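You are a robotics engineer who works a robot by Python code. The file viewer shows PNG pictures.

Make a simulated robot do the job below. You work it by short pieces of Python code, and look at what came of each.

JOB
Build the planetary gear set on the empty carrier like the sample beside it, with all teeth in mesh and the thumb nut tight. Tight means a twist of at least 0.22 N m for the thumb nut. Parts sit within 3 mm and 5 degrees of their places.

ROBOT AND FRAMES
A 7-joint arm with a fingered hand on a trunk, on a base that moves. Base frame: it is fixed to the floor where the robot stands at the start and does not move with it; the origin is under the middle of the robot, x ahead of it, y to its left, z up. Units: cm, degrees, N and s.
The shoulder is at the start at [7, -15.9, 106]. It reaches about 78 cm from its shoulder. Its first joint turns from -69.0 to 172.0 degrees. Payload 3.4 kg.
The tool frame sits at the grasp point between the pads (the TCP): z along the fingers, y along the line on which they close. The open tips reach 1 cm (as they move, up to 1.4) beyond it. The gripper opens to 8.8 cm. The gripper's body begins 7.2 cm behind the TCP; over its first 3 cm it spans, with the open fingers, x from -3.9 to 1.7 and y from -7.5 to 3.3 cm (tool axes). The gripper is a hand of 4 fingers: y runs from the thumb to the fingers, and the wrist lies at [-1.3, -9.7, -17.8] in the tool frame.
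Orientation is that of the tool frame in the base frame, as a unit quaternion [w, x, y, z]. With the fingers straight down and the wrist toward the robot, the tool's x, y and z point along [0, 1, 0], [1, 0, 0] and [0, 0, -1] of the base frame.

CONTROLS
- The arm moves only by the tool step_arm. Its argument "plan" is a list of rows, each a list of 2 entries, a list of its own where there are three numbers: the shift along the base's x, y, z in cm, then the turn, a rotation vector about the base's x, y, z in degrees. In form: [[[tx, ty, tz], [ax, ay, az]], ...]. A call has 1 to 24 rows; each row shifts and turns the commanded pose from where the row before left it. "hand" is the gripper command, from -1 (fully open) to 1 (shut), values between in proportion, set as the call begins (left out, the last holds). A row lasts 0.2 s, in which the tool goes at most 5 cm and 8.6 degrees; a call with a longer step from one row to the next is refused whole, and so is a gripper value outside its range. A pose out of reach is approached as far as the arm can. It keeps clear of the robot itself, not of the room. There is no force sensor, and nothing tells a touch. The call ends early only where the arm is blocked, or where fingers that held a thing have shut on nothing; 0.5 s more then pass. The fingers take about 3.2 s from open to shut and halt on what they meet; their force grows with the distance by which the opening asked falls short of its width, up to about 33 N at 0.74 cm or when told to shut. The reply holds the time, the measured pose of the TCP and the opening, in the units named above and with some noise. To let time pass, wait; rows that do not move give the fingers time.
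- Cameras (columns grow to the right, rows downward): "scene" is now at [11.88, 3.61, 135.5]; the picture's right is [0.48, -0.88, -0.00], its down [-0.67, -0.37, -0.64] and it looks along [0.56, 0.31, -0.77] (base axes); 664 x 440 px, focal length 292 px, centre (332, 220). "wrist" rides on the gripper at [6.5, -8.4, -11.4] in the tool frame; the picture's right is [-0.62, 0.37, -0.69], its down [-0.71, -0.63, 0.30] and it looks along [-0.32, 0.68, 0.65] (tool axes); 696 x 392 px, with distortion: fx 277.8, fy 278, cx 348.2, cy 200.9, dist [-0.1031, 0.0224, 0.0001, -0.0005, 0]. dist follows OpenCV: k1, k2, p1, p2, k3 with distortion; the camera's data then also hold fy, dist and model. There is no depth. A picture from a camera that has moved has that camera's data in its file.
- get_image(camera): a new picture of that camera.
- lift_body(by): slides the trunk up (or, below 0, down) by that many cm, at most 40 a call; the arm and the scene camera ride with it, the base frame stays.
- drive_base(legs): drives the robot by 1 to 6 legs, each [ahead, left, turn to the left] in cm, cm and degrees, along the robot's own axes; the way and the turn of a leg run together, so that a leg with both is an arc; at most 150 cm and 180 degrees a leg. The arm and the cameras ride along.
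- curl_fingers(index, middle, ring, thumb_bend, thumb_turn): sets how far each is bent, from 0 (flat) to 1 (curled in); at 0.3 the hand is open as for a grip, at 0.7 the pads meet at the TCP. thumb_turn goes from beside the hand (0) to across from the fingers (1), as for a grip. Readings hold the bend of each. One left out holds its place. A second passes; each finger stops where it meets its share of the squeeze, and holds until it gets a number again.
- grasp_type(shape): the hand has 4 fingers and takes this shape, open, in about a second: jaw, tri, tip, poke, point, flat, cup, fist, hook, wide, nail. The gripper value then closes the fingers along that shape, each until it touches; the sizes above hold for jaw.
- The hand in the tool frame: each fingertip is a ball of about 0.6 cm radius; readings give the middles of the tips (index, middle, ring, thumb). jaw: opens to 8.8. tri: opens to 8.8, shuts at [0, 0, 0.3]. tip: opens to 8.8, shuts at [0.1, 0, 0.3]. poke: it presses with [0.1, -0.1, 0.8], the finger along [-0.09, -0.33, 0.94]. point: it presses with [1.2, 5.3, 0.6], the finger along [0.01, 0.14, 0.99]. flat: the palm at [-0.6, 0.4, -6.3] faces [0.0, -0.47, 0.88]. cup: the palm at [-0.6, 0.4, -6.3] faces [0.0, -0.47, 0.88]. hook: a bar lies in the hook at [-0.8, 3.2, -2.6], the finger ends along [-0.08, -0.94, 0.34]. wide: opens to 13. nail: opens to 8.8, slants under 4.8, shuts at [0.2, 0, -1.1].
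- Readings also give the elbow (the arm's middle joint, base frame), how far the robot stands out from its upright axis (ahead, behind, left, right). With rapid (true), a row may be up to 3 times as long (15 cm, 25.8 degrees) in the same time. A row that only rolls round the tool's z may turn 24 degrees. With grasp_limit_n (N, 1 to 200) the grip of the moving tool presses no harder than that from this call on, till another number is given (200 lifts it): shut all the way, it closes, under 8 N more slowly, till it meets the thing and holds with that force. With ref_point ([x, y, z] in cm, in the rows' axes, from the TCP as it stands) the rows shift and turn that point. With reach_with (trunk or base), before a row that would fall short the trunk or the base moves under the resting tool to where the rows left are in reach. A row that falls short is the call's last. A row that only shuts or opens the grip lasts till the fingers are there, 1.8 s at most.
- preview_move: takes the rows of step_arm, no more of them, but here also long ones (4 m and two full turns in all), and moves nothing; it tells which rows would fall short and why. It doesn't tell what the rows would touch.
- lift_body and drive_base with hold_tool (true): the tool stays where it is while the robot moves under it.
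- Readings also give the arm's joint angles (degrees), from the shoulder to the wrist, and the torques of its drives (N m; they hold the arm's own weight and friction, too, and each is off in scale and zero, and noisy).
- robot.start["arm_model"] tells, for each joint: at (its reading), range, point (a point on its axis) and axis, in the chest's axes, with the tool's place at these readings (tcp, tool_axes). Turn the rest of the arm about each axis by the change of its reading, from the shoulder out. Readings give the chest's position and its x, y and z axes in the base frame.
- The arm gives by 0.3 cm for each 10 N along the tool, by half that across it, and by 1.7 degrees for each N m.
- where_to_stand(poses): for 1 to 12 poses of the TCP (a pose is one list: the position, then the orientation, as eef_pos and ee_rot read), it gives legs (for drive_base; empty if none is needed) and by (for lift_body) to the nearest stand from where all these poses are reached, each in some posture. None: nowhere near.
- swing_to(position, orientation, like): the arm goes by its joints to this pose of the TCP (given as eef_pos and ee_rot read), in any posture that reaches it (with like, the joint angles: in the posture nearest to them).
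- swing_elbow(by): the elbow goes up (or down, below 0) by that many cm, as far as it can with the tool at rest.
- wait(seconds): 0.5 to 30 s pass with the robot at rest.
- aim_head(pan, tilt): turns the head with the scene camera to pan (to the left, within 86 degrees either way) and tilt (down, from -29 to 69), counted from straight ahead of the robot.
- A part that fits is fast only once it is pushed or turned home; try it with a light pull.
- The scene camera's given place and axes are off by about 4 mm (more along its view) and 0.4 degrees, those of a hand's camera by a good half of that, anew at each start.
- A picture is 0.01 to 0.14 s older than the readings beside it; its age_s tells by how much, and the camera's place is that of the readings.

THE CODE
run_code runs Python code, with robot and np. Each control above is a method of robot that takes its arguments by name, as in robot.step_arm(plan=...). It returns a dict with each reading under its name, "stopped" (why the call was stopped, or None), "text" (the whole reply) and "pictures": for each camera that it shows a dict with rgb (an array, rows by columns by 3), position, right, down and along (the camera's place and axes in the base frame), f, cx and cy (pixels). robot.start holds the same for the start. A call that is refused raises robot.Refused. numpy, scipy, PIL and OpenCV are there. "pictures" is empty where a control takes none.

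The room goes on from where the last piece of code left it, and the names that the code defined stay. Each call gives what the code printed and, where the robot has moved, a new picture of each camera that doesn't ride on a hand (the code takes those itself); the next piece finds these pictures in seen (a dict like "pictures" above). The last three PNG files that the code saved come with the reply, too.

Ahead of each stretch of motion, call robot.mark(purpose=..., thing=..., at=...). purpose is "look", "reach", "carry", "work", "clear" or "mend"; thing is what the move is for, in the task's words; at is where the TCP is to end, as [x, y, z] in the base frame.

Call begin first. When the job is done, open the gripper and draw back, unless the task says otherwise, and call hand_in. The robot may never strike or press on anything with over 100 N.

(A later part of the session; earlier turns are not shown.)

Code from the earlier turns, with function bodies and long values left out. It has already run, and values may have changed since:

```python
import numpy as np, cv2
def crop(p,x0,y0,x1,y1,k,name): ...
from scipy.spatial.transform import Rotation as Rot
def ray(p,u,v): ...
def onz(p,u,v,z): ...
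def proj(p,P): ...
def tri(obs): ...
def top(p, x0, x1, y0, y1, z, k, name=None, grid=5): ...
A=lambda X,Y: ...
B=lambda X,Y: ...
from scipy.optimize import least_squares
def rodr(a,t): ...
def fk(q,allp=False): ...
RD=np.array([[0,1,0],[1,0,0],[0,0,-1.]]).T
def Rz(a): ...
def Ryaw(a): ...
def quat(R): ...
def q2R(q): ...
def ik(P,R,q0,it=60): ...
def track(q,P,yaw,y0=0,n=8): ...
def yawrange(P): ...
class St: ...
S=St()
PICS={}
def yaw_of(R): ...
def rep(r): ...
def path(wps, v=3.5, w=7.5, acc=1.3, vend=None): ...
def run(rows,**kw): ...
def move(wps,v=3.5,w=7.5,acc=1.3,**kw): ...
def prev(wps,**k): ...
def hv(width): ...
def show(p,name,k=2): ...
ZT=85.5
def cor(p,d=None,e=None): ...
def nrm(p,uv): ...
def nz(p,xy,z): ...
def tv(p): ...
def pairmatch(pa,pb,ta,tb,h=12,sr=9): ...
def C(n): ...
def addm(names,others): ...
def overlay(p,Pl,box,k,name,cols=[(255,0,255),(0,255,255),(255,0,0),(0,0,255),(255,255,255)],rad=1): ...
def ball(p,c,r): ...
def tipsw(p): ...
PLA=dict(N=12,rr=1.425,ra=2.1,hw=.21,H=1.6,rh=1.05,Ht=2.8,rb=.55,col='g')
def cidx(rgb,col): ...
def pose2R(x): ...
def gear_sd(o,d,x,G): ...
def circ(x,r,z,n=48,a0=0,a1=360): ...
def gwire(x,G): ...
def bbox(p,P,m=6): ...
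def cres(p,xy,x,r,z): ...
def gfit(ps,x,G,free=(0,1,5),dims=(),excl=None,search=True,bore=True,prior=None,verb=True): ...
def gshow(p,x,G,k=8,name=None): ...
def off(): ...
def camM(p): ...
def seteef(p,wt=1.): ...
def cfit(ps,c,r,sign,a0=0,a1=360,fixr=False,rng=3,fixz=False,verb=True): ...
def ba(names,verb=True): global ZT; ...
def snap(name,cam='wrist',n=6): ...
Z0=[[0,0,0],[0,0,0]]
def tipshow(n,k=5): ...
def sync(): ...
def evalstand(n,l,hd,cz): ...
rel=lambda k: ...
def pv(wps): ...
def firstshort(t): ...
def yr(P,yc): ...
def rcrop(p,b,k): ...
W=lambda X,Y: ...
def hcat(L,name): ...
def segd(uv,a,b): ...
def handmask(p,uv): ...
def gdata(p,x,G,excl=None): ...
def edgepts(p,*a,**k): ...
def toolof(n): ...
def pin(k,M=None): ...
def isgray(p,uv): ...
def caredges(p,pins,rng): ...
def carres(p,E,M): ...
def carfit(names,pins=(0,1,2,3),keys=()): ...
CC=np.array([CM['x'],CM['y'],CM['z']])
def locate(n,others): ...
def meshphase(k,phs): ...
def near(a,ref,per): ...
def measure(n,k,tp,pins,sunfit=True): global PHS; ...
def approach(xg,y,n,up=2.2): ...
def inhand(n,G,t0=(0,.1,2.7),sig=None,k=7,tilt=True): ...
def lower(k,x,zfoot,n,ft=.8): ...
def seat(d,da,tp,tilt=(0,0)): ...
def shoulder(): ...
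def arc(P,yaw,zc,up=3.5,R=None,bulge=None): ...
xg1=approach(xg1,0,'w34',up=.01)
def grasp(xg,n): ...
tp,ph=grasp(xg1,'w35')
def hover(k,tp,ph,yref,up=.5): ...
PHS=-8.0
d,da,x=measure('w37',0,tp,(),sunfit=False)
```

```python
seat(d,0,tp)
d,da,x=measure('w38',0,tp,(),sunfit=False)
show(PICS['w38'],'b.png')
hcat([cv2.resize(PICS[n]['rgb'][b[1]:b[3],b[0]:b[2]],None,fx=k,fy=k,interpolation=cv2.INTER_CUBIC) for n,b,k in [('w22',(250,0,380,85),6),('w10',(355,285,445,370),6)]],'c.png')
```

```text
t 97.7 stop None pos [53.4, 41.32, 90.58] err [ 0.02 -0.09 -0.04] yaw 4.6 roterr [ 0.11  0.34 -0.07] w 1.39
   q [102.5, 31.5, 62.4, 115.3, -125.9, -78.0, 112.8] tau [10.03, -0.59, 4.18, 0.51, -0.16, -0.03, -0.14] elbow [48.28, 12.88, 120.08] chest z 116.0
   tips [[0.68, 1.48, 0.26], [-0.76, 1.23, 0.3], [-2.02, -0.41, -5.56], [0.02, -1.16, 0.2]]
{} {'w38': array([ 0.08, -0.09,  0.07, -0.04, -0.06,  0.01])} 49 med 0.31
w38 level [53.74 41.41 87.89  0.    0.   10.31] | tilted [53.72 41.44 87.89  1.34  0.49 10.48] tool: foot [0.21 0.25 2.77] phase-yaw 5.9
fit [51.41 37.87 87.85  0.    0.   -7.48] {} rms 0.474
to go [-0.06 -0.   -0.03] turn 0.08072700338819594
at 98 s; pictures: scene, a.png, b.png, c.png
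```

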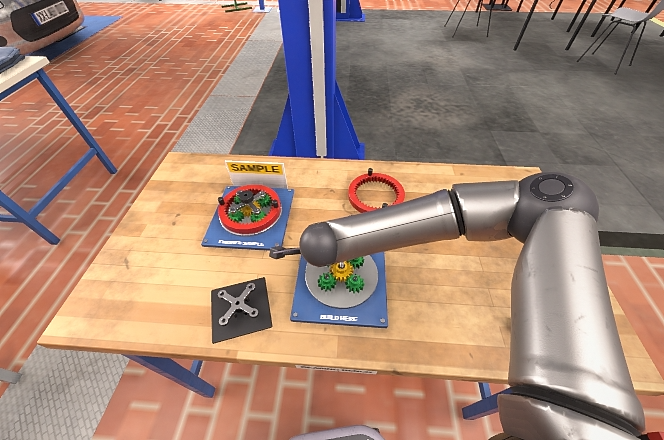

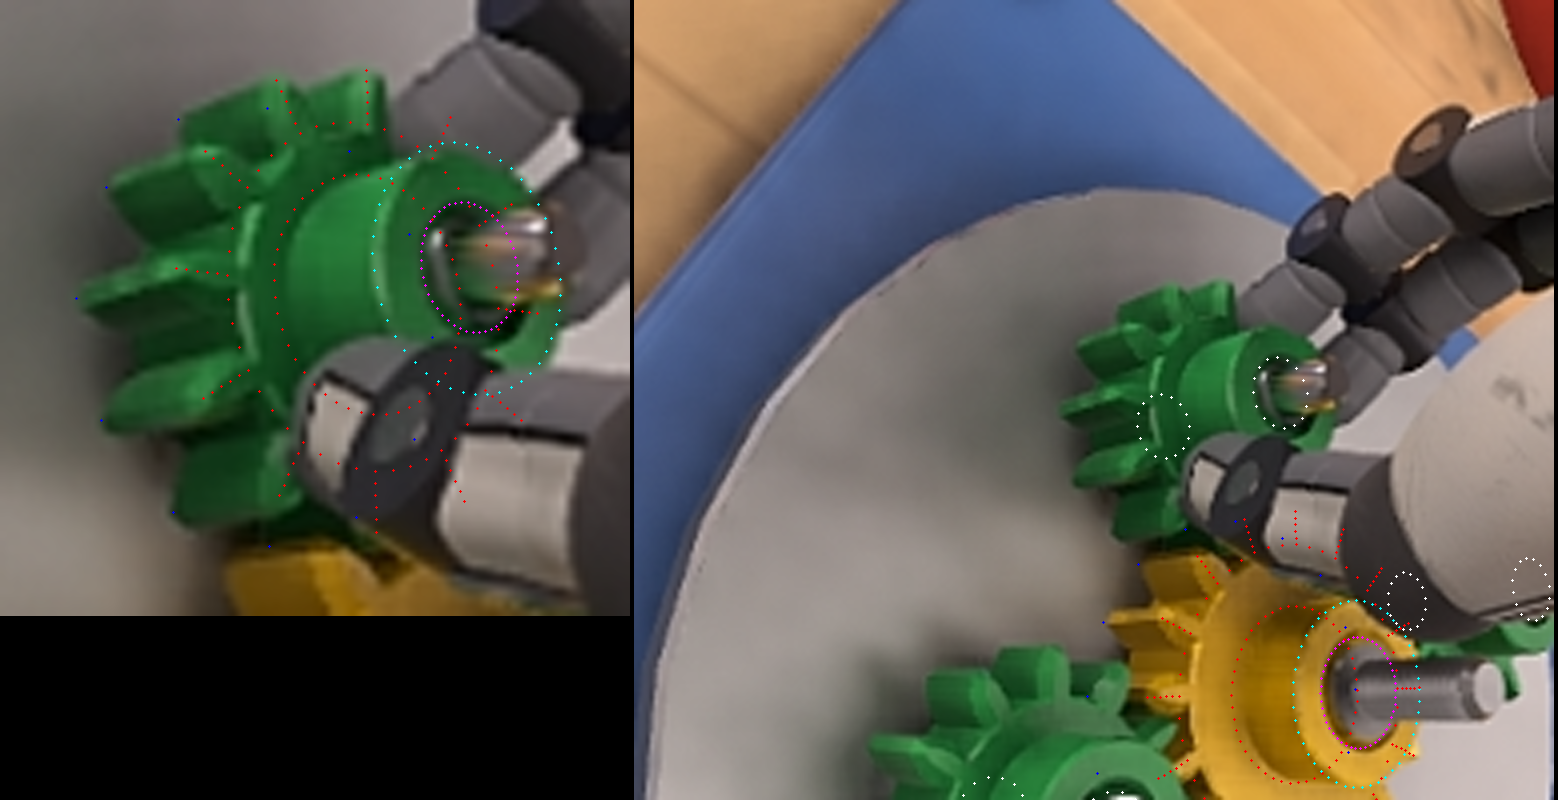

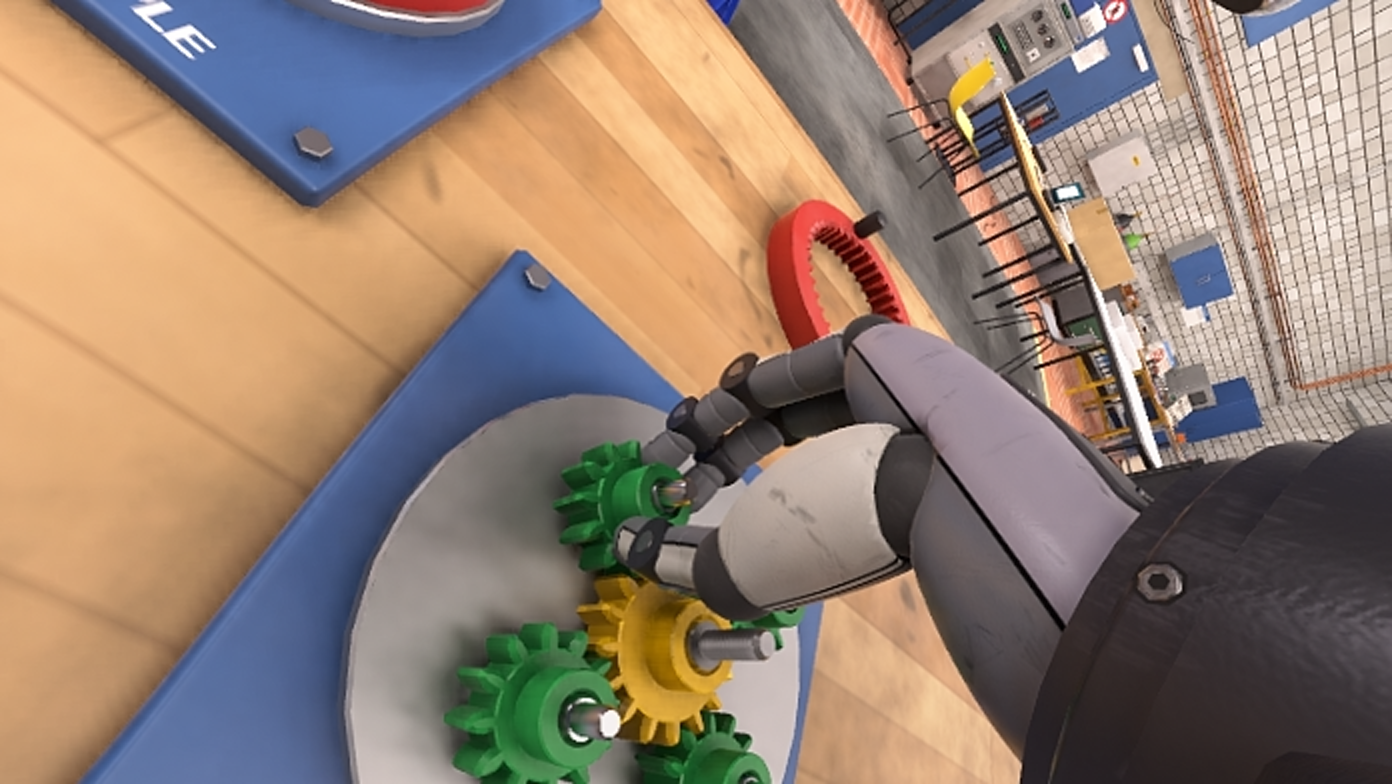

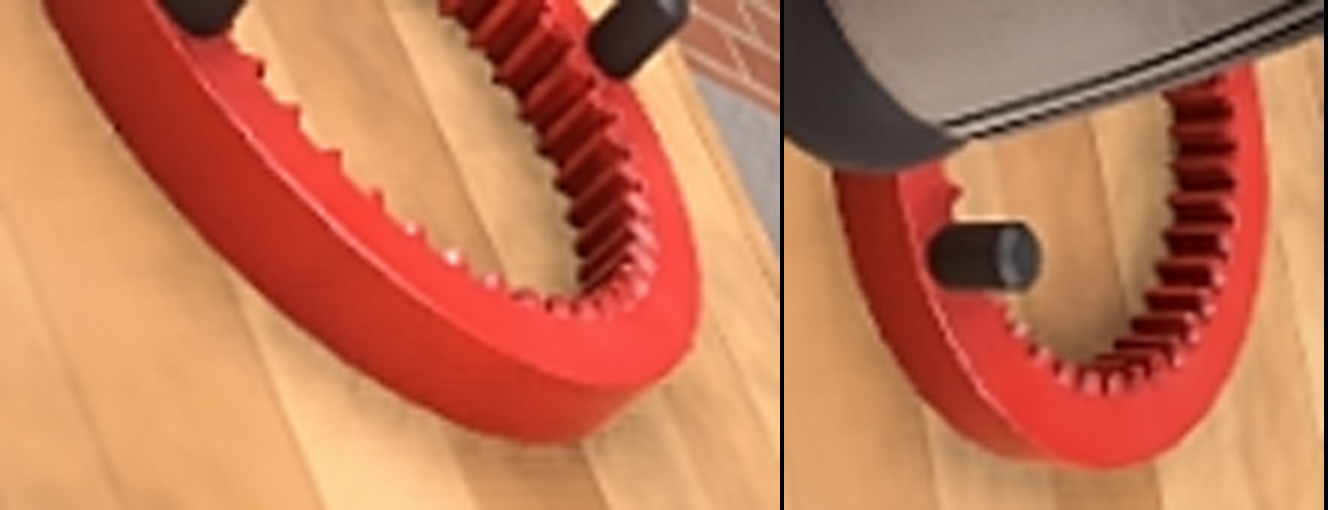

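```python
RING=dict(N=40,ro=7.8,rr=6.4,ra=5.78,hw=.2,H=2.0,rk=7.05,pr=.6,ph=2.0,dph=0.)
def ring_sd(o,d,x,G):
    R=pose2R(x);o=R.T@(o-x[:3]);d=d@R;best=np.full(len(d),9.);pit=2*np.pi/40
    for z in np.r_[0,np.linspace(.25,G['H']-.25,8),G['H']]:
        P=o[:2]+d[:,:2]*((z-o[2])/d[:,2])[:,None];r=np.hypot(*P.T);a=(np.arctan2(P[:,1],P[:,0])-np.radians(G['dph'])+pit/2)%pit-pit/2
        end=z<.01 or z>G['H']-.01
        hw=(G['hw']+(r-6)*.38)*(.5 if end else 1)
        best=np.minimum(best,np.maximum(r-G['ro']+(.03 if end else 0),np.minimum(G['rr']-r,np.maximum(abs(a)*r-hw,G['ra']+(.05 if end else 0)-r))))
    return best
def post_sd(o,d,x,G):
    R=pose2R(x);o=R.T@(o-x[:3]);d=d@R;best=np.full(len(d),9.)
    for z in np.linspace(G['H'],G['H']+G['ph'],12):
        P=o[:2]+d[:,:2]*((z-o[2])/d[:,2])[:,None];best=np.minimum(best,np.hypot(abs(P[:,0])-G['rk'],P[:,1])-G['pr'])
    return best
def rwire(x,G):
    R=pose2R(x);xt=np.array(x);xt[5]+=G['dph']
    return [np.vstack([circ(x,G['ro'],z,90) for z in(0,G['H'])]),np.vstack([circ(xt,r,G['H'],40) for r in(G['ra'],6.1,G['rr'])]),
      np.vstack([circ(np.r_[x[:3]+s*G['rk']*R[:,0],x[3:]],G['pr'],z,16) for s in(1,-1) for z in(G['H'],G['H']+G['ph'])]),circ(xt,G['ra'],0,40)]
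def rshow(p,x,G,k): W=rwire(x,G);return overlay(p,W,bbox(p,np.vstack(W),6),k,None,cols=[(0,255,255),(255,255,255),(0,255,0),(0,0,255)])
def palm(p,uv):
    if p['cam']!='wrist':return np.zeros(len(uv),bool)
    t=proj(p,tipsw(p));m=np.zeros(p['rgb'].shape[:2],np.uint8)
    cv2.fillPoly(m,[np.array([t[0]+[-13,-5],t[0]+[2,-27],[362,168],[430,152],[460,160],[696,300],[696,392],[500,392],[380,325],t[3]+[0,18],t[3]+[-14,0],t[3]+[0,-16],[352,262],[365,240],t[1]+[0,13],t[1]+[-13,0]],np.int32)],1)
    return m[uv[:,1].astype(int),uv[:,0].astype(int)]>0
def rdata(p,x,G,band,excl=None):
    b=bbox(p,np.vstack(rwire(x,G)),8);U,V=np.meshgrid(np.arange(b[0],b[2])+.5,np.arange(b[1],b[3])+.5);uv=np.stack([U.ravel(),V.ravel()],1)
    xy=nrm(p,uv);d=p['along']+xy[:,:1]*p['right']+xy[:,1:]*p['down'];m=cidx(p['rgb'][b[1]:b[3],b[0]:b[2]],'r').ravel()
    px=np.linalg.norm(p['position']-x[:3])/p['f']
    k=(abs(ring_sd(p['position'],d,x,G))<band+px)&~handmask(p,uv)&~palm(p,uv)&(post_sd(p['position'],d,x,G)>.2+2*px)
    if excl is not None:k&=~excl(p,uv)
    return p['position'],d[k],m[k],px
def rfit(ps,x,G,free=(0,1,5),dims=(),excl=None,its=(1.5,.6,.4),search=None):
    x=np.array(x,float);G=dict(G);free=list(free)
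    for sg in its:
        D=[rdata(p,x,G,.25+.25*sg,excl) for p in ps];dd=list(dims) if sg<1 else []
        fr=[f for f in free if f!=5 or sg<1]
        def res(v):
            xx=x.copy();xx[fr]=v[:len(fr)];g=dict(G);g.update(zip(dd,v[len(fr):]))
            return np.concatenate([1/(1+np.exp(np.clip(ring_sd(o,d,xx,g)/px/sg,-30,30)))-m for o,d,m,px in D])
        v0=lambda:np.r_[x[fr],[G[k] for k in dd]]
        if search and sg==.6:
            c=[];As=x[5]+np.arange(-4.5,4.5,1)
            for a in As:x[5]=a;c.append((res(v0())**2).sum())
            x[5]=As[np.argmin(c)];print('phase costs',np.round(c))
        o=least_squares(res,v0(),loss='soft_l1',f_scale=.3,x_scale=np.r_[np.array([1,1,1,8,8,8])[fr],np.ones(len(dd))],max_nfev=20)
        x[fr]=o.x[:len(fr)];G.update(zip(dd,o.x[len(fr):]))
    print('ring',x,{k:round(float(G[k]),3) for k in dims},'rms %.3f'%np.sqrt(np.mean(o.fun**2)));return x,G
P2=tri([(C('s0'),*A(1004,336)),(C('w10'),355+(1017-784)/6,285+257/6),(C('s34'),384.3,204.5)]);P1=tri([(C('s0'),*A(997,198)),(C('w38'),440,108.5),(C('s34'),369.8,170)]);print(P1,P2)
xr=np.r_[(P1[0]+P2[0])[:2]/2,ZT,0,0,28.3]
ps=[C(n) for n in('w10','w22','w38','s0','s22')]
xr,G=rfit(ps,xr,RING,dims=('ro','rr','ra','hw','H'),search=True)
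hcat([rshow(p,xr,G,k) for p,k in zip(ps[:3],(5,5,5))],'a.png');hcat([rshow(p,xr,G,9) for p in ps[3:]],'b.png')
```

```text
(array([85.41, 38.87, 89.83]), [np.float64(0.02330985364629589), np.float64(0.08477843073753986), np.float64(0.0996470647048949)]) (array([72.85, 32.19, 89.89]), [np.float64(0.02175493825142509), np.float64(0.06297003635742159), np.float64(0.04453738556617268)])
phase costs [390. 380. 360. 334. 316. 321. 347. 369. 387.]
ring [79.03 35.5  85.94  0.    0.   28.1 ] {'ro': 7.783, 'rr': 6.316, 'ra': 5.933, 'hw': 0.265, 'H': 1.94} rms 0.185
at 98 s; pictures: a.png, b.png
```

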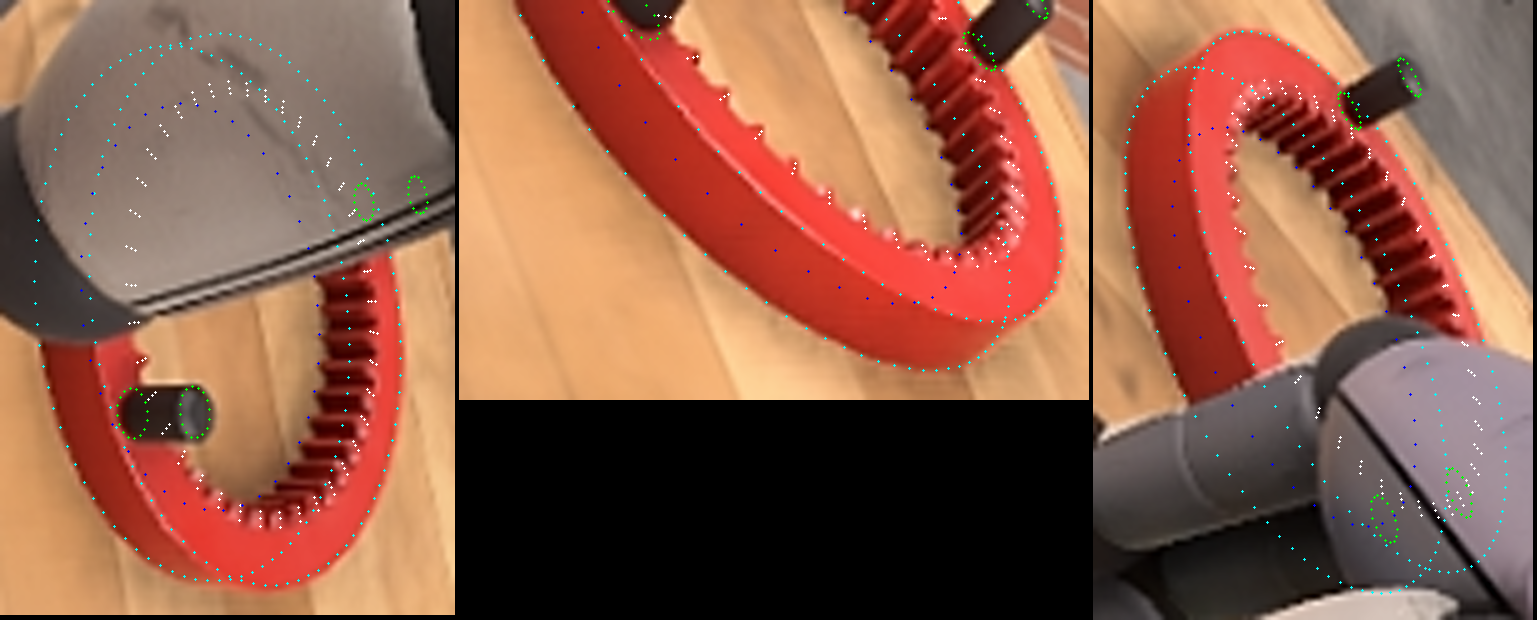

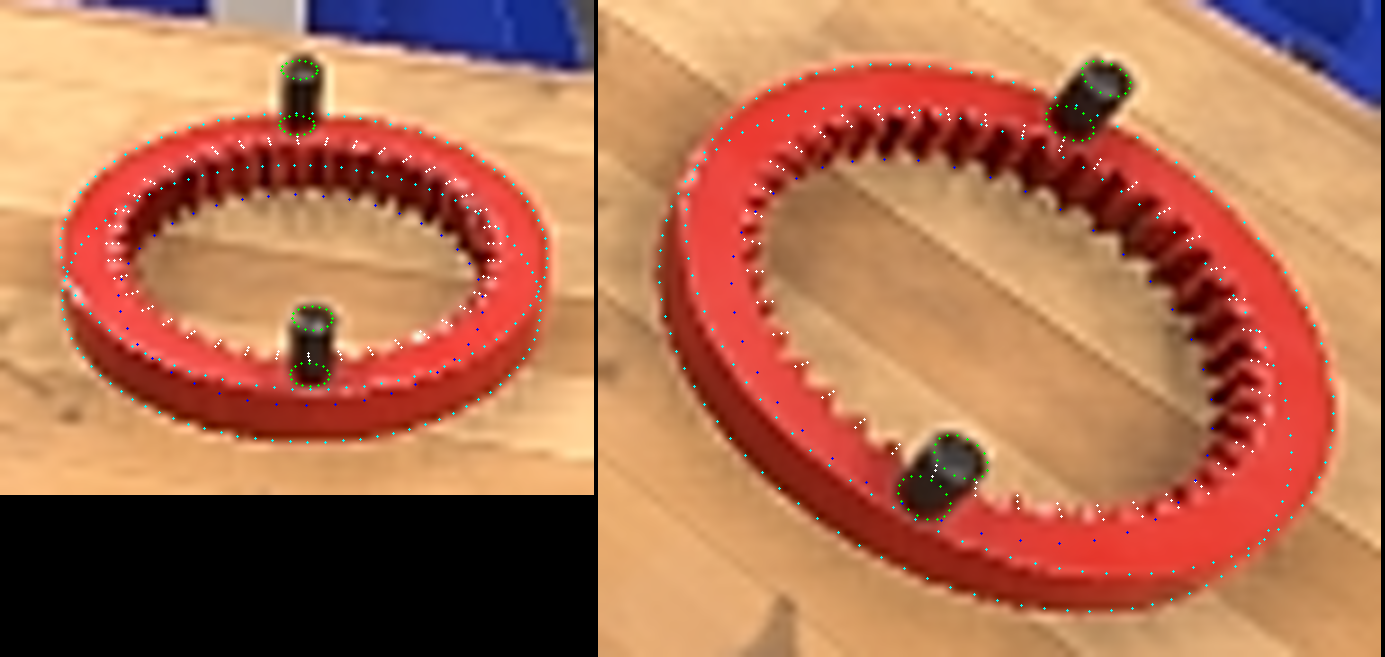

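```python
RING.update(ro=7.78,rr=6.35,ra=5.88,hw=.24,H=1.95,rk=7.1,pr=.65)
robot.mark(purpose='clear',thing='planet gear',at=list(S.P+[0,0,4]))
run([Z0],hand=hv(3.0))
snap('w39');carfit(['w39'],())
PH={}
for k in(0,1):PH[k]=gfit([C('w39')],np.r_[pin(k),0,0,0],PLA,bore=False)[0][5]
yg=xr[5];Pg=np.r_[xr[:2],ZT+1.35]-6.8*Rz(yg)[:,0]
Pe=CC+[0,0,1.35]-6.8*Rz(102)[:,0]
t=pv(arc(Pg+[0,0,4.5],yg,96.5,up=3.2)+[(Pg,yg),(Pg+[0,0,10],yg),(Pe+[0,0,8],102),(Pe,102)]);print(t)
if t.startswith('every'):
    robot.mark(purpose='reach',thing='ring gear',at=list(Pg))
    move(arc(Pg+[0,0,4.5],yg,96.5,up=3.2),v=4.2,hand=hv(3.6))
    snap('w40');snap('s40','scene');show(PICS['w40'],'a.png')
    x40,_=rfit([C('w40')],xr,RING)
    hcat([rshow(C('w40'),x40,RING,5)],'b.png')
```

```text
t 99.0 stop None pos [53.25, 41.15, 90.74] err [-0.13 -0.26  0.12] yaw 4.6 roterr [ 0.11  0.34 -0.07] w 2.99
   q [102.5, 31.5, 62.3, 115.3, -126.0, -77.9, 112.9] tau [11.55, 0.35, 4.48, 0.09, -0.38, -0.11, -0.1] elbow [48.38, 12.43, 120.22] chest z 116.0
   tips [[0.69, 2.09, 0.33], [-0.74, 2.0, 0.26], [-2.02, -0.57, -4.67], [0.06, -2.13, 0.14]]
{} {'w39': array([ 0.14,  0.01, -0.11,  0.1 , -0.03,  0.04])} 49 med 0.34
fit [53.67 41.38 87.85  0.    0.    9.67] {} rms 0.163
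fit [47.9  40.07 87.85  0.    0.   10.39] {} rms 0.202
every row is in reach
t 101.4 stop None pos [72.91, 32.26, 91.81] err [-0.13 -0.04  0.02] yaw 28.2 roterr [0.08 0.35 0.14] w 3.44
   q [100.7, 47.7, 61.8, 82.4, -104.9, -40.4, 42.8] tau [11.86, -1.3, 5.06, -1.07, -0.23, 0.47, -0.13] elbow [46.93, 4.61, 118.8] chest z 116.12
   tips [[0.6, 2.39, 0.4], [-0.84, 2.38, 0.21], [-2.04, -0.63, -4.55], [-0.09, -2.5, 0.22]]
ring [78.95 35.59 85.94  0.    0.   27.49] {} rms 0.168
at 101 s; pictures: scene, a.png, b.png
```

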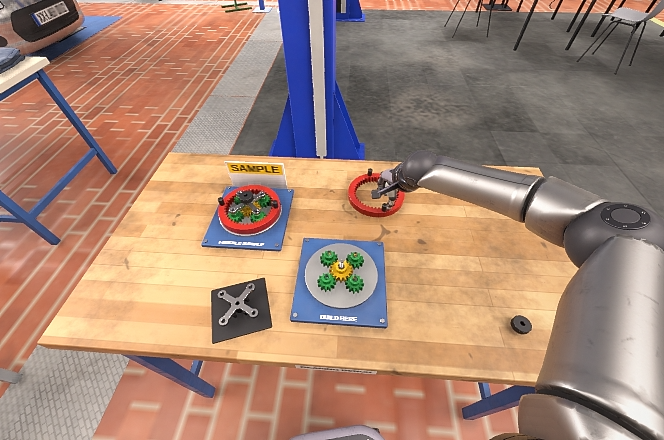

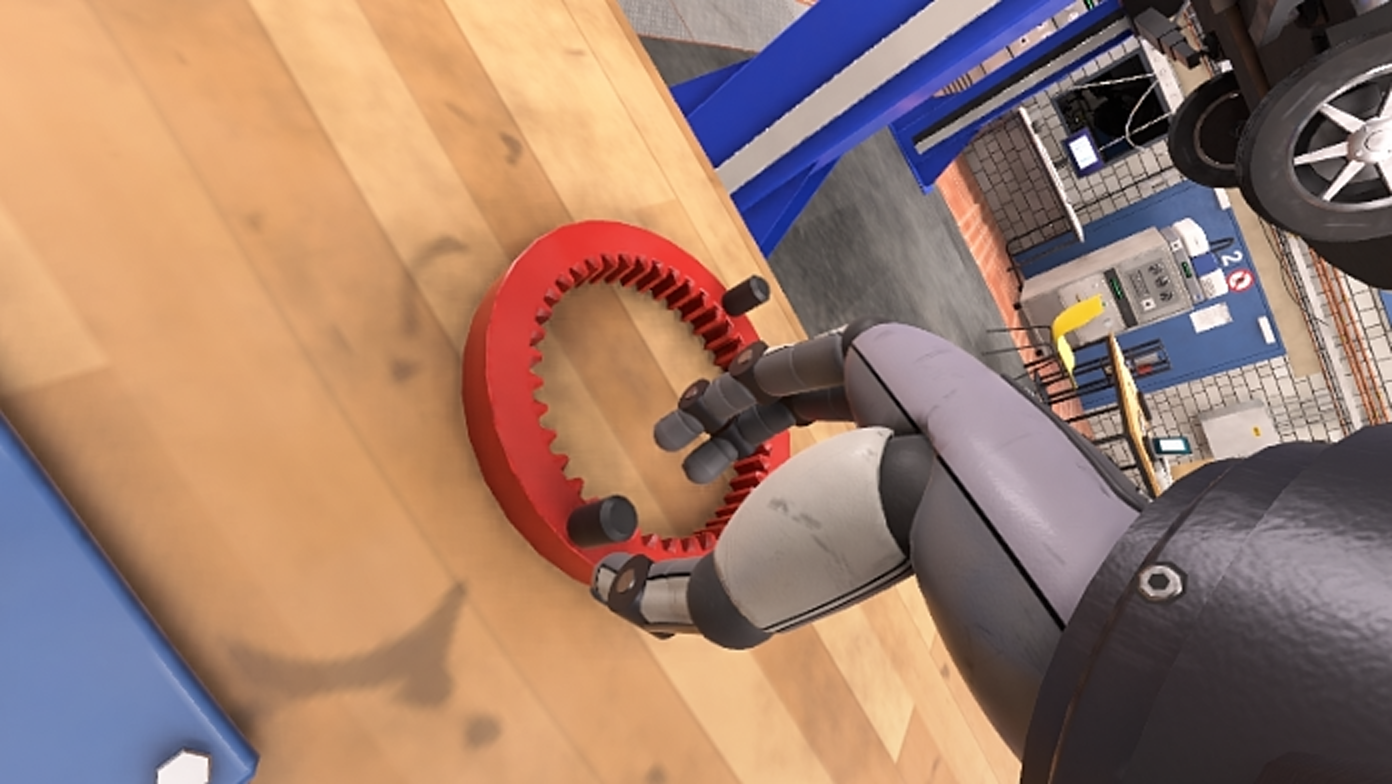

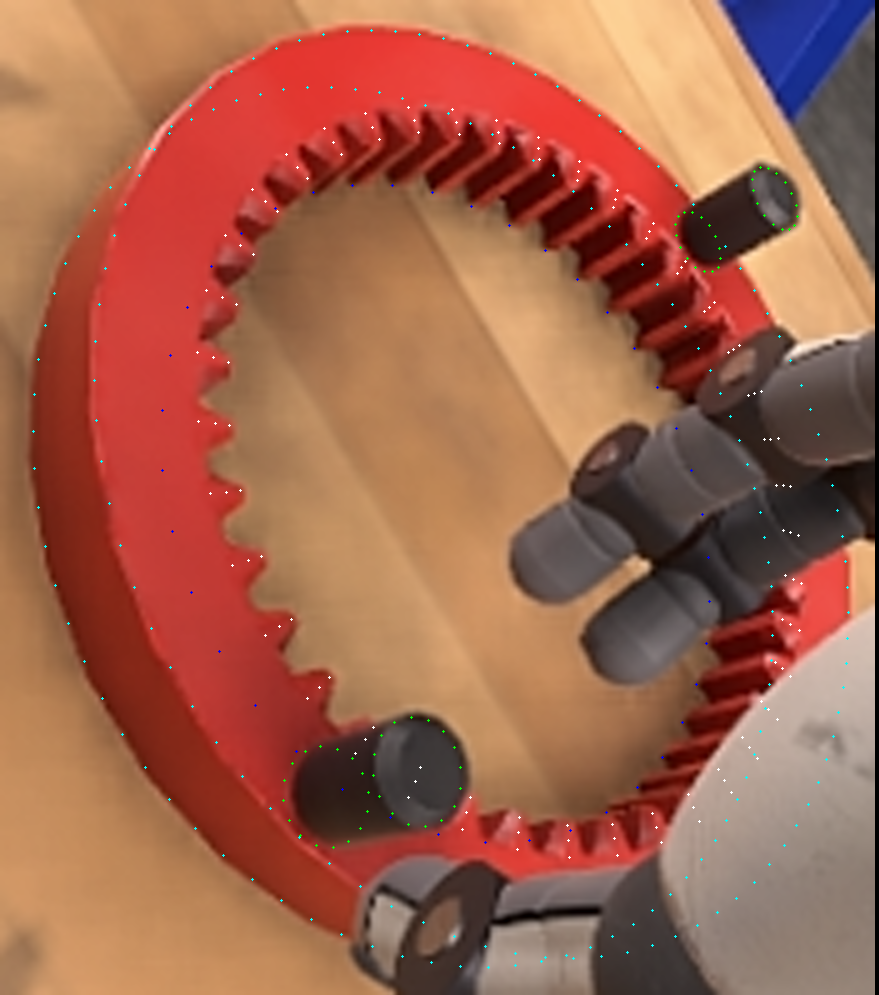

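```python
Pg=np.r_[x40[:2],ZT+1.35]-6.8*Rz(28)[:,0]
move([(Pg-.9*off(),28)],v=1.6,acc=.7)
snap('w41')
run([Z0],hand=1,grasp_limit_n=25)
snap('w42');snap('s42','scene')
x42,_=rfit([C('w42')],x40,RING)
hcat([tipshow('w41'),tipshow('w42')],'a.png');hcat([rshow(C('w42'),x42,RING,4)],'b.png')
```

```text
t 102.9 stop None pos [72.94, 32.16, 87.25] err [-0.12 -0.27 -0.03] yaw 28.2 roterr [0.18 0.29 0.25] w 3.44
   q [95.3, 45.9, 61.2, 79.6, -109.3, -35.9, 46.2] tau [12.18, -0.15, 5.02, -0.51, -0.22, 0.27, -0.12] elbow [47.58, 5.93, 116.73] chest z 115.8
   tips [[0.6, 2.39, 0.4], [-0.84, 2.38, 0.21], [-2.04, -0.63, -4.55], [-0.09, -2.5, 0.22]]
t 105.1 stop None pos [73.09, 32.2, 87.24] err [ 0.03 -0.23 -0.04] yaw 28.2 roterr [0.18 0.29 0.15] w 1.53
   q [95.2, 45.8, 61.2, 79.4, -109.4, -35.9, 46.3] tau [13.49, -0.95, 5.36, -0.36, -0.14, 0.49, -0.11] elbow [47.58, 5.93, 116.73] chest z 115.8
   tips [[0.64, 1.22, 0.31], [-0.72, 1.46, 0.28], [-2.14, -0.44, -5.32], [0.16, -1.46, 0.24]]
ring [78.99 35.53 85.94  0.    0.   26.88] {} rms 0.195
at 105 s; pictures: scene, a.png, b.png
```

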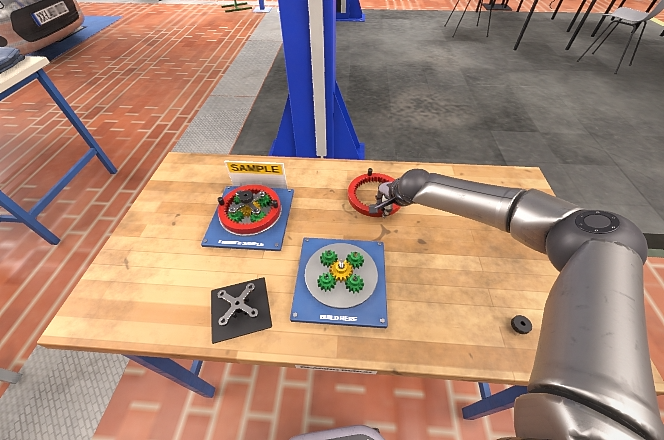

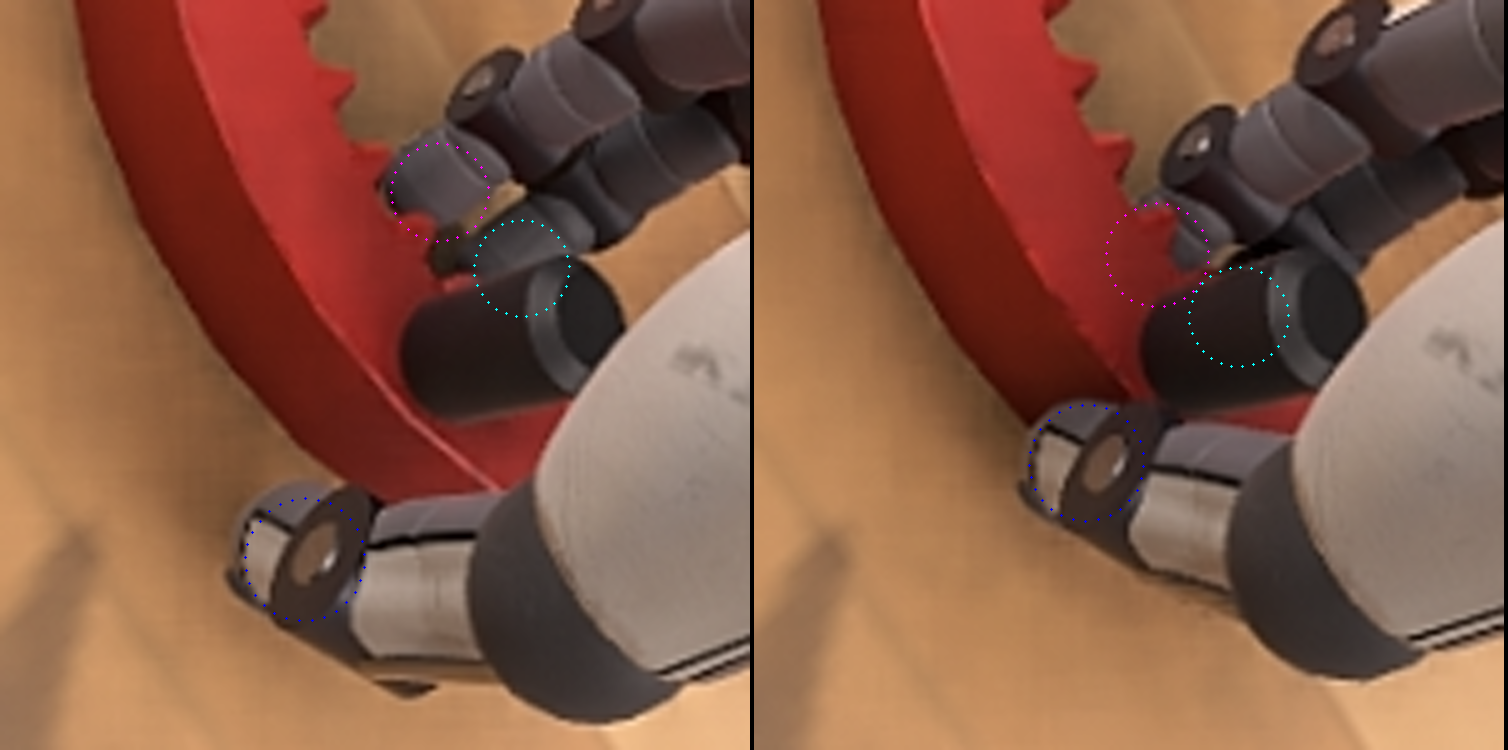

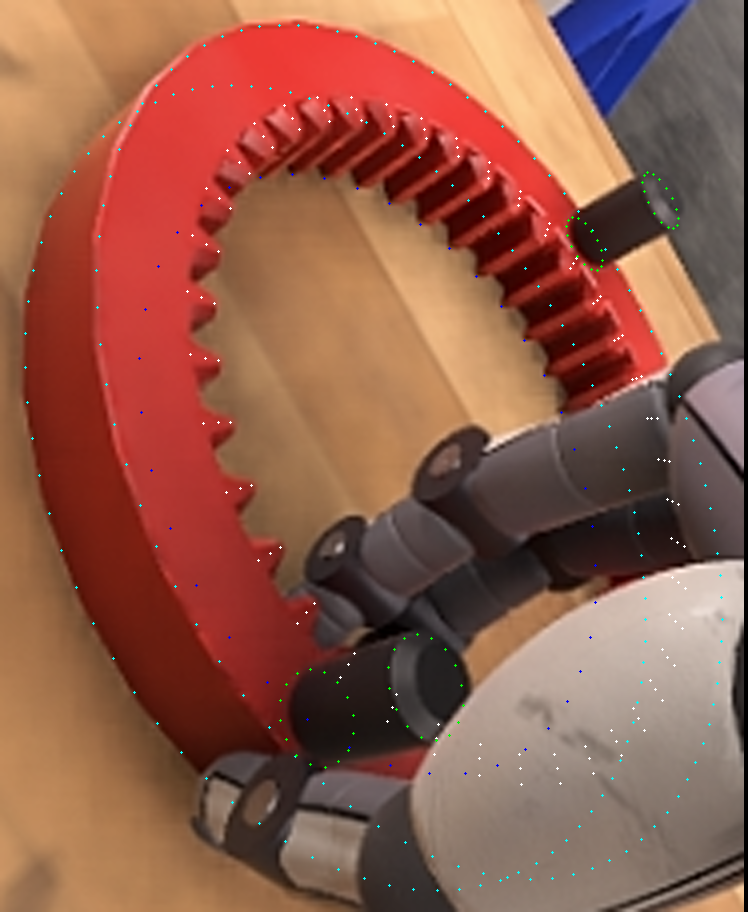

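```python
robot.mark(purpose='carry',thing='ring gear',at=list(Pe))
move([(S.P+[0,0,3],None)],v=1.0,acc=.4)
snap('w43');snap('s43','scene')
show(PICS['w43'],'a.png');crop(PICS['s43'],330,150,440,230,8,'b.png')
```

```text
t 106.8 stop None pos [72.87, 32.27, 90.31] err [-0.19 -0.16  0.03] yaw 28.2 roterr [0.   0.67 0.25] w 1.37
   q [99.3, 47.0, 61.4, 81.7, -105.8, -39.3, 43.7] tau [14.77, -0.17, 6.55, -0.91, -0.31, 0.73, -0.13] elbow [47.11, 5.29, 118.0] chest z 115.8
   tips [[0.78, 1.25, 0.4], [-1.15, 1.41, 0.29], [-2.07, -0.31, -5.51], [0.01, -1.35, 0.09]]
at 107 s; pictures: scene, a.png, b.png
```

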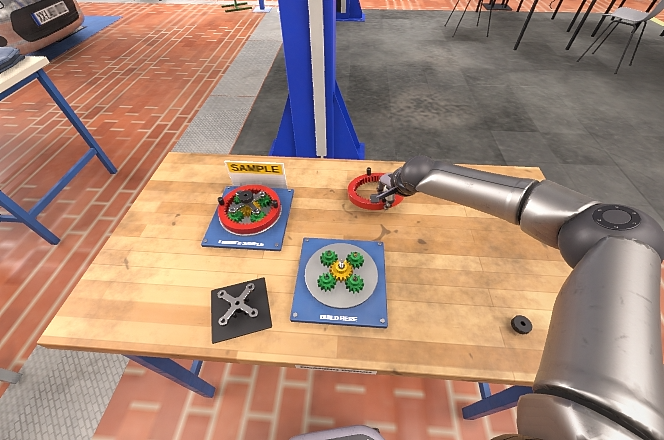

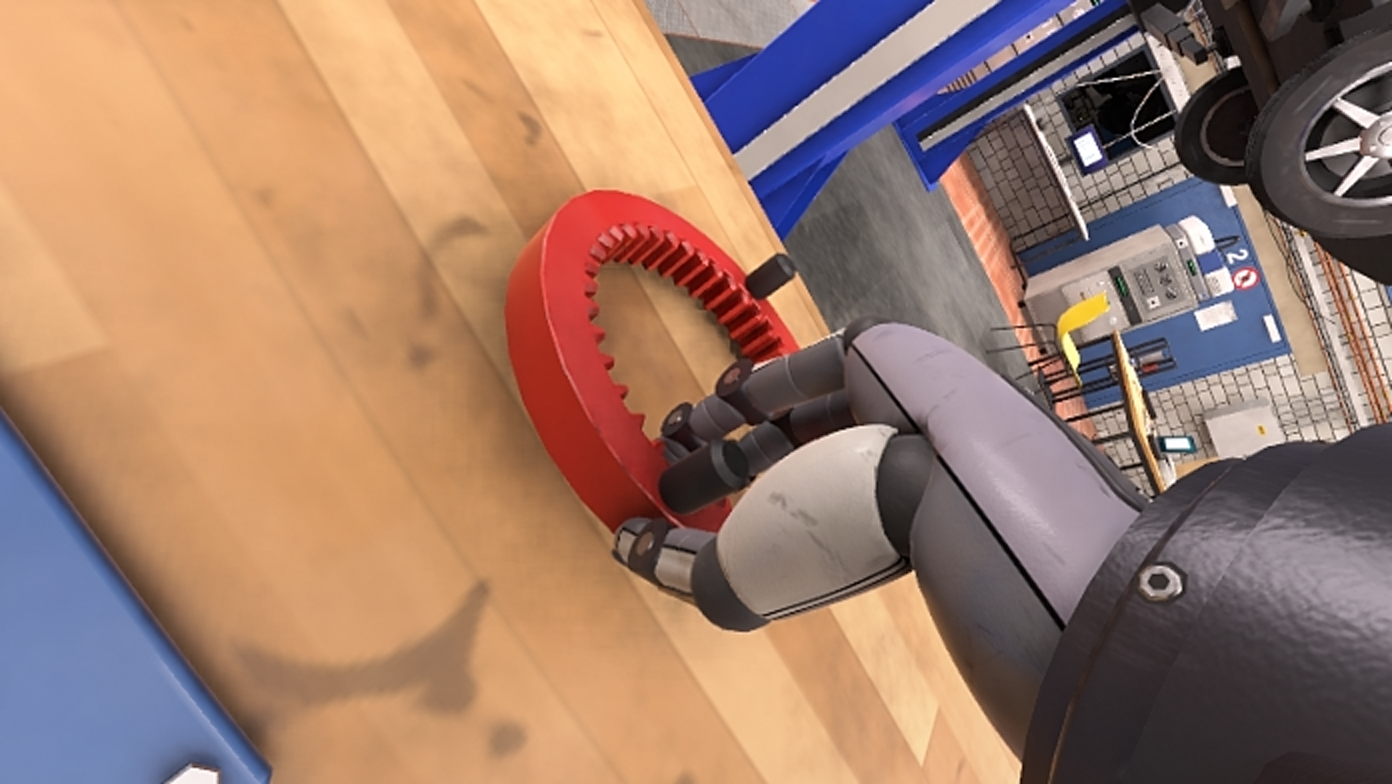

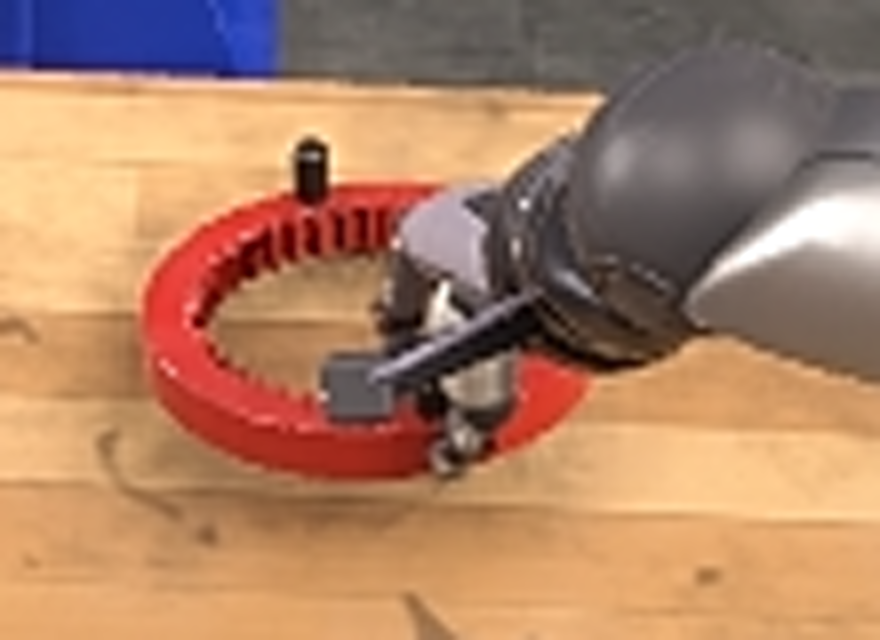

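```python
RING.update(ch=.3,cb=.3,sl=.38)
def ring_sd(o,d,x,G):
    R=pose2R(x);o=R.T@(o-x[:3]);d=d@R;best=np.full(len(d),9.);pit=2*np.pi/40
    for z in np.r_[0,np.linspace(.3,G['H']-.3,8),G['H']]:
        P=o[:2]+d[:,:2]*((z-o[2])/d[:,2])[:,None];r=np.hypot(*P.T);a=(np.arctan2(P[:,1],P[:,0])-np.radians(G['dph'])+pit/2)%pit-pit/2
        c=G['cb'] if z<.01 else (G['ch'] if z>G['H']-.01 else 0)
        hw=G['hw']+(r-6)*G['sl']-c*.5
        best=np.minimum(best,np.maximum(r-G['ro']+(.03 if c else 0),np.minimum(G['rr']-r,np.maximum(abs(a)*r-hw,G['ra']+c*.5-r))))
    return best
def pdata(p,x,G,excl=None):
    b=bbox(p,rwire(x,G)[2],8);U,V=np.meshgrid(np.arange(b[0],b[2])+.5,np.arange(b[1],b[3])+.5);uv=np.stack([U.ravel(),V.ravel()],1)
    xy=nrm(p,uv);d=p['along']+xy[:,:1]*p['right']+xy[:,1:]*p['down'];m=np.clip((125-p['rgb'][b[1]:b[3],b[0]:b[2]].max(2).astype(float))/50,0,1).ravel()
    px=np.linalg.norm(p['position']-x[:3])/p['f']
    k=(abs(post_sd(p['position'],d,x,G))<.2+px)&~handmask(p,uv)&~palm(p,uv)
    if excl is not None:k&=~excl(p,uv)
    return p['position'],d[k],m[k],px
def rfit(ps,x,G,free=(0,1,5),dims=(),excl=None,its=(1.5,.6,.4),search=None,posts=True):
    x=np.array(x,float);G=dict(G);free=list(free)
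    for sg in its:
        D=[(ring_sd,rdata(p,x,G,.25+.25*sg,excl)) for p in ps];dd=list(dims) if sg<1 else []
        if posts:D+=[(post_sd,pdata(p,x,G,excl)) for p in ps]
        fr=[f for f in free if f!=5 or sg<1 or posts]
        def res(v):
            xx=x.copy();xx[fr]=v[:len(fr)];g=dict(G);g.update(zip(dd,v[len(fr):]))
            return np.concatenate([1/(1+np.exp(np.clip(f(o,d,xx,g)/px/sg,-30,30)))-m for f,(o,d,m,px) in D])
        v0=lambda:np.r_[x[fr],[G[k] for k in dd]]
        if search and sg==.6:
            c=[];As=x[5]+np.arange(-4.5,4.5,1)
            for a in As:x[5]=a;c.append((res(v0())**2).sum())
            x[5]=As[np.argmin(c)];print('phase costs',np.round(c))
        o=least_squares(res,v0(),loss='soft_l1',f_scale=.3,x_scale=np.r_[np.array([1,1,1,8,8,8])[fr],np.ones(len(dd))],max_nfev=20)
        x[fr]=o.x[:len(fr)];G.update(zip(dd,o.x[len(fr):]))
    print('ring',x,{k:round(float(G[k]),3) for k in dims},'rms %.3f'%np.sqrt(np.mean(o.fun**2)));return x,G
x40,RING=rfit([C('w40')],x40,RING,dims=('ro','rr','ra','hw','H','ch','cb','sl','rk','ph','dph'))
x41,_=rfit([C('w41')],x40,RING,free=range(6))
x42,_=rfit([C('w42')],x40,RING,free=range(6))
a=11.5*Rz(28)[:,1]
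x43,_=rfit([C('w43')],np.r_[78.6,35.5,ZT+1.55,a[:2],29],RING,free=range(6),its=(4,2,.6,.4),search=True)
print('lowest',circ(x43,7.78,0)[:,2].min(),np.hypot(*x43[3:5]))
hcat([rshow(C('w41'),x41,RING,4),rshow(C('w43'),x43,RING,4),rshow(C('s43'),x43,RING,8)],'a.png')
```

```text
ring [78.89 35.59 85.94  0.    0.   27.76] {'ro': 7.752, 'rr': 6.375, 'ra': 5.737, 'hw': 0.259, 'H': 2.113, 'ch': 0.376, 'cb': 0.711, 'sl': 0.609, 'rk': 7.022, 'ph': 1.943, 'dph': -0.034} rms 0.125
ring [78.95 35.43 85.85  0.07 -0.07 27.86] {} rms 0.169
ring [78.95 35.53 85.89  0.01 -0.1  27.14] {} rms 0.171
phase costs [467. 441. 375. 267. 170. 166. 262. 378. 455.]
ring [78.59 35.49 87.43 -8.33  8.88 28.18] {} rms 0.164
lowest 85.78512267187853 12.170683829142053
at 107 s; pictures: a.png
```

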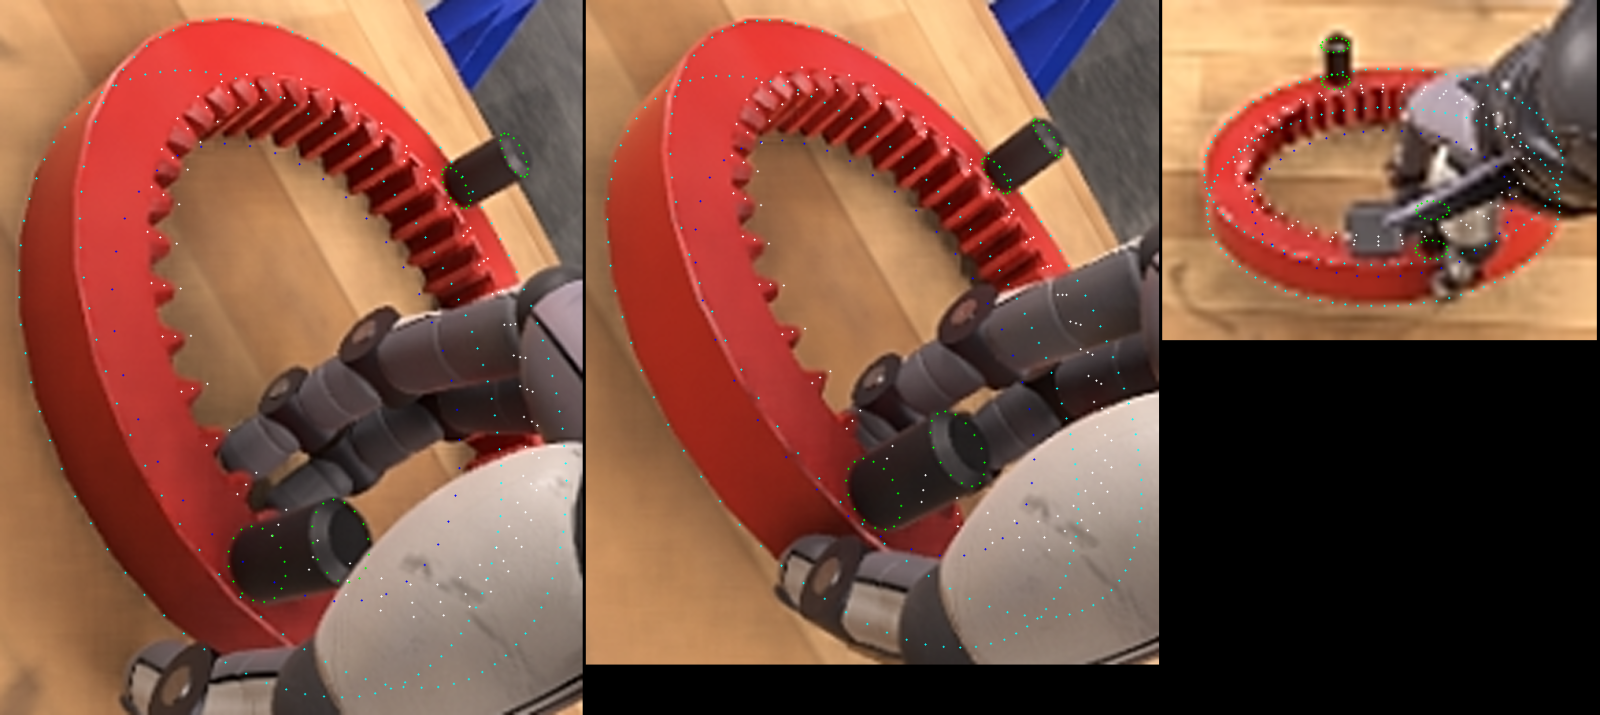

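```python
ax=Rz(28)[:,1]
move([(S.P,Rot.from_rotvec(-12*ax,degrees=True).as_matrix()@S.R)],w=3.5,v=1,acc=.5,hand=1,grasp_limit_n=200)
snap('w44');snap('s44','scene')
x44,_=rfit([C('w44')],x43,RING,free=range(6),its=(5,3,1.5,.6,.4),search=True)
def ringrel(n,x):
    P,R=toolof(n);Rr=pose2R(x);t=R.T@(x[:3]-P);M=R.T@Rr
    print('lowest %.2f tilt %.1f'%(circ(x,7.78,0)[:,2].min(),np.hypot(*x[3:5])),'in tool',t,'rot(ring axes)',Rot.from_matrix(RD@M).as_rotvec(degrees=True),'tips in ring',((tipsw(PICS[n])-x[:3])@Rr)[[0,1,3]].ravel());return t,M
ringrel('w42',x42);ringrel('w43',x43);ringrel('w44',x44)
hcat([rshow(C('w44'),x44,RING,4),rshow(C('s44'),x44,RING,8)],'a.png')
```

```text
t 108.6 stop None pos [72.88, 32.16, 90.38] err [-0.18 -0.27  0.1 ] yaw 28.2 roterr [0.04 0.21 0.17] w 1.19
   q [96.4, 53.2, 62.5, 91.4, -135.1, -33.6, 66.8] tau [13.51, -0.28, 7.63, -0.64, -0.53, 0.67, -0.03] elbow [46.34, 2.61, 116.75] chest z 116.08
   tips [[0.88, 1.11, 0.3], [-0.81, 1.6, 0.39], [-2.07, -0.31, -5.51], [-0.39, -1.11, 0.01]]
phase costs [646. 601. 530. 457. 426. 418. 403. 393. 397.]
ring [78.18 36.75 88.05 -6.34  3.81 40.12] {} rms 0.191
lowest 85.88 tilt 0.1 in tool [0.17 6.75 1.33] rot(ring axes) [-0.33 -0.27 -1.01] tips in ring [-5.53  0.37  1.05 -5.27 -0.99  1.07 -8.2  -0.16  1.13]
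lowest 85.79 tilt 12.2 in tool [0.11 6.59 2.82] rot(ring axes) [-3.46 11.17 -0.12] tips in ring [-5.71  0.54  1.37 -5.56 -1.39  1.4  -8.32 -0.23  1.13]
lowest 87.05 tilt 7.4 in tool [1.54 6.22 3.69] rot(ring axes) [-2.   18.53 12.24] tips in ring [-5.94  0.45  1.57 -5.8  -1.31  1.53 -8.35 -0.32  1.07]
at 109 s; pictures: scene, a.png
```

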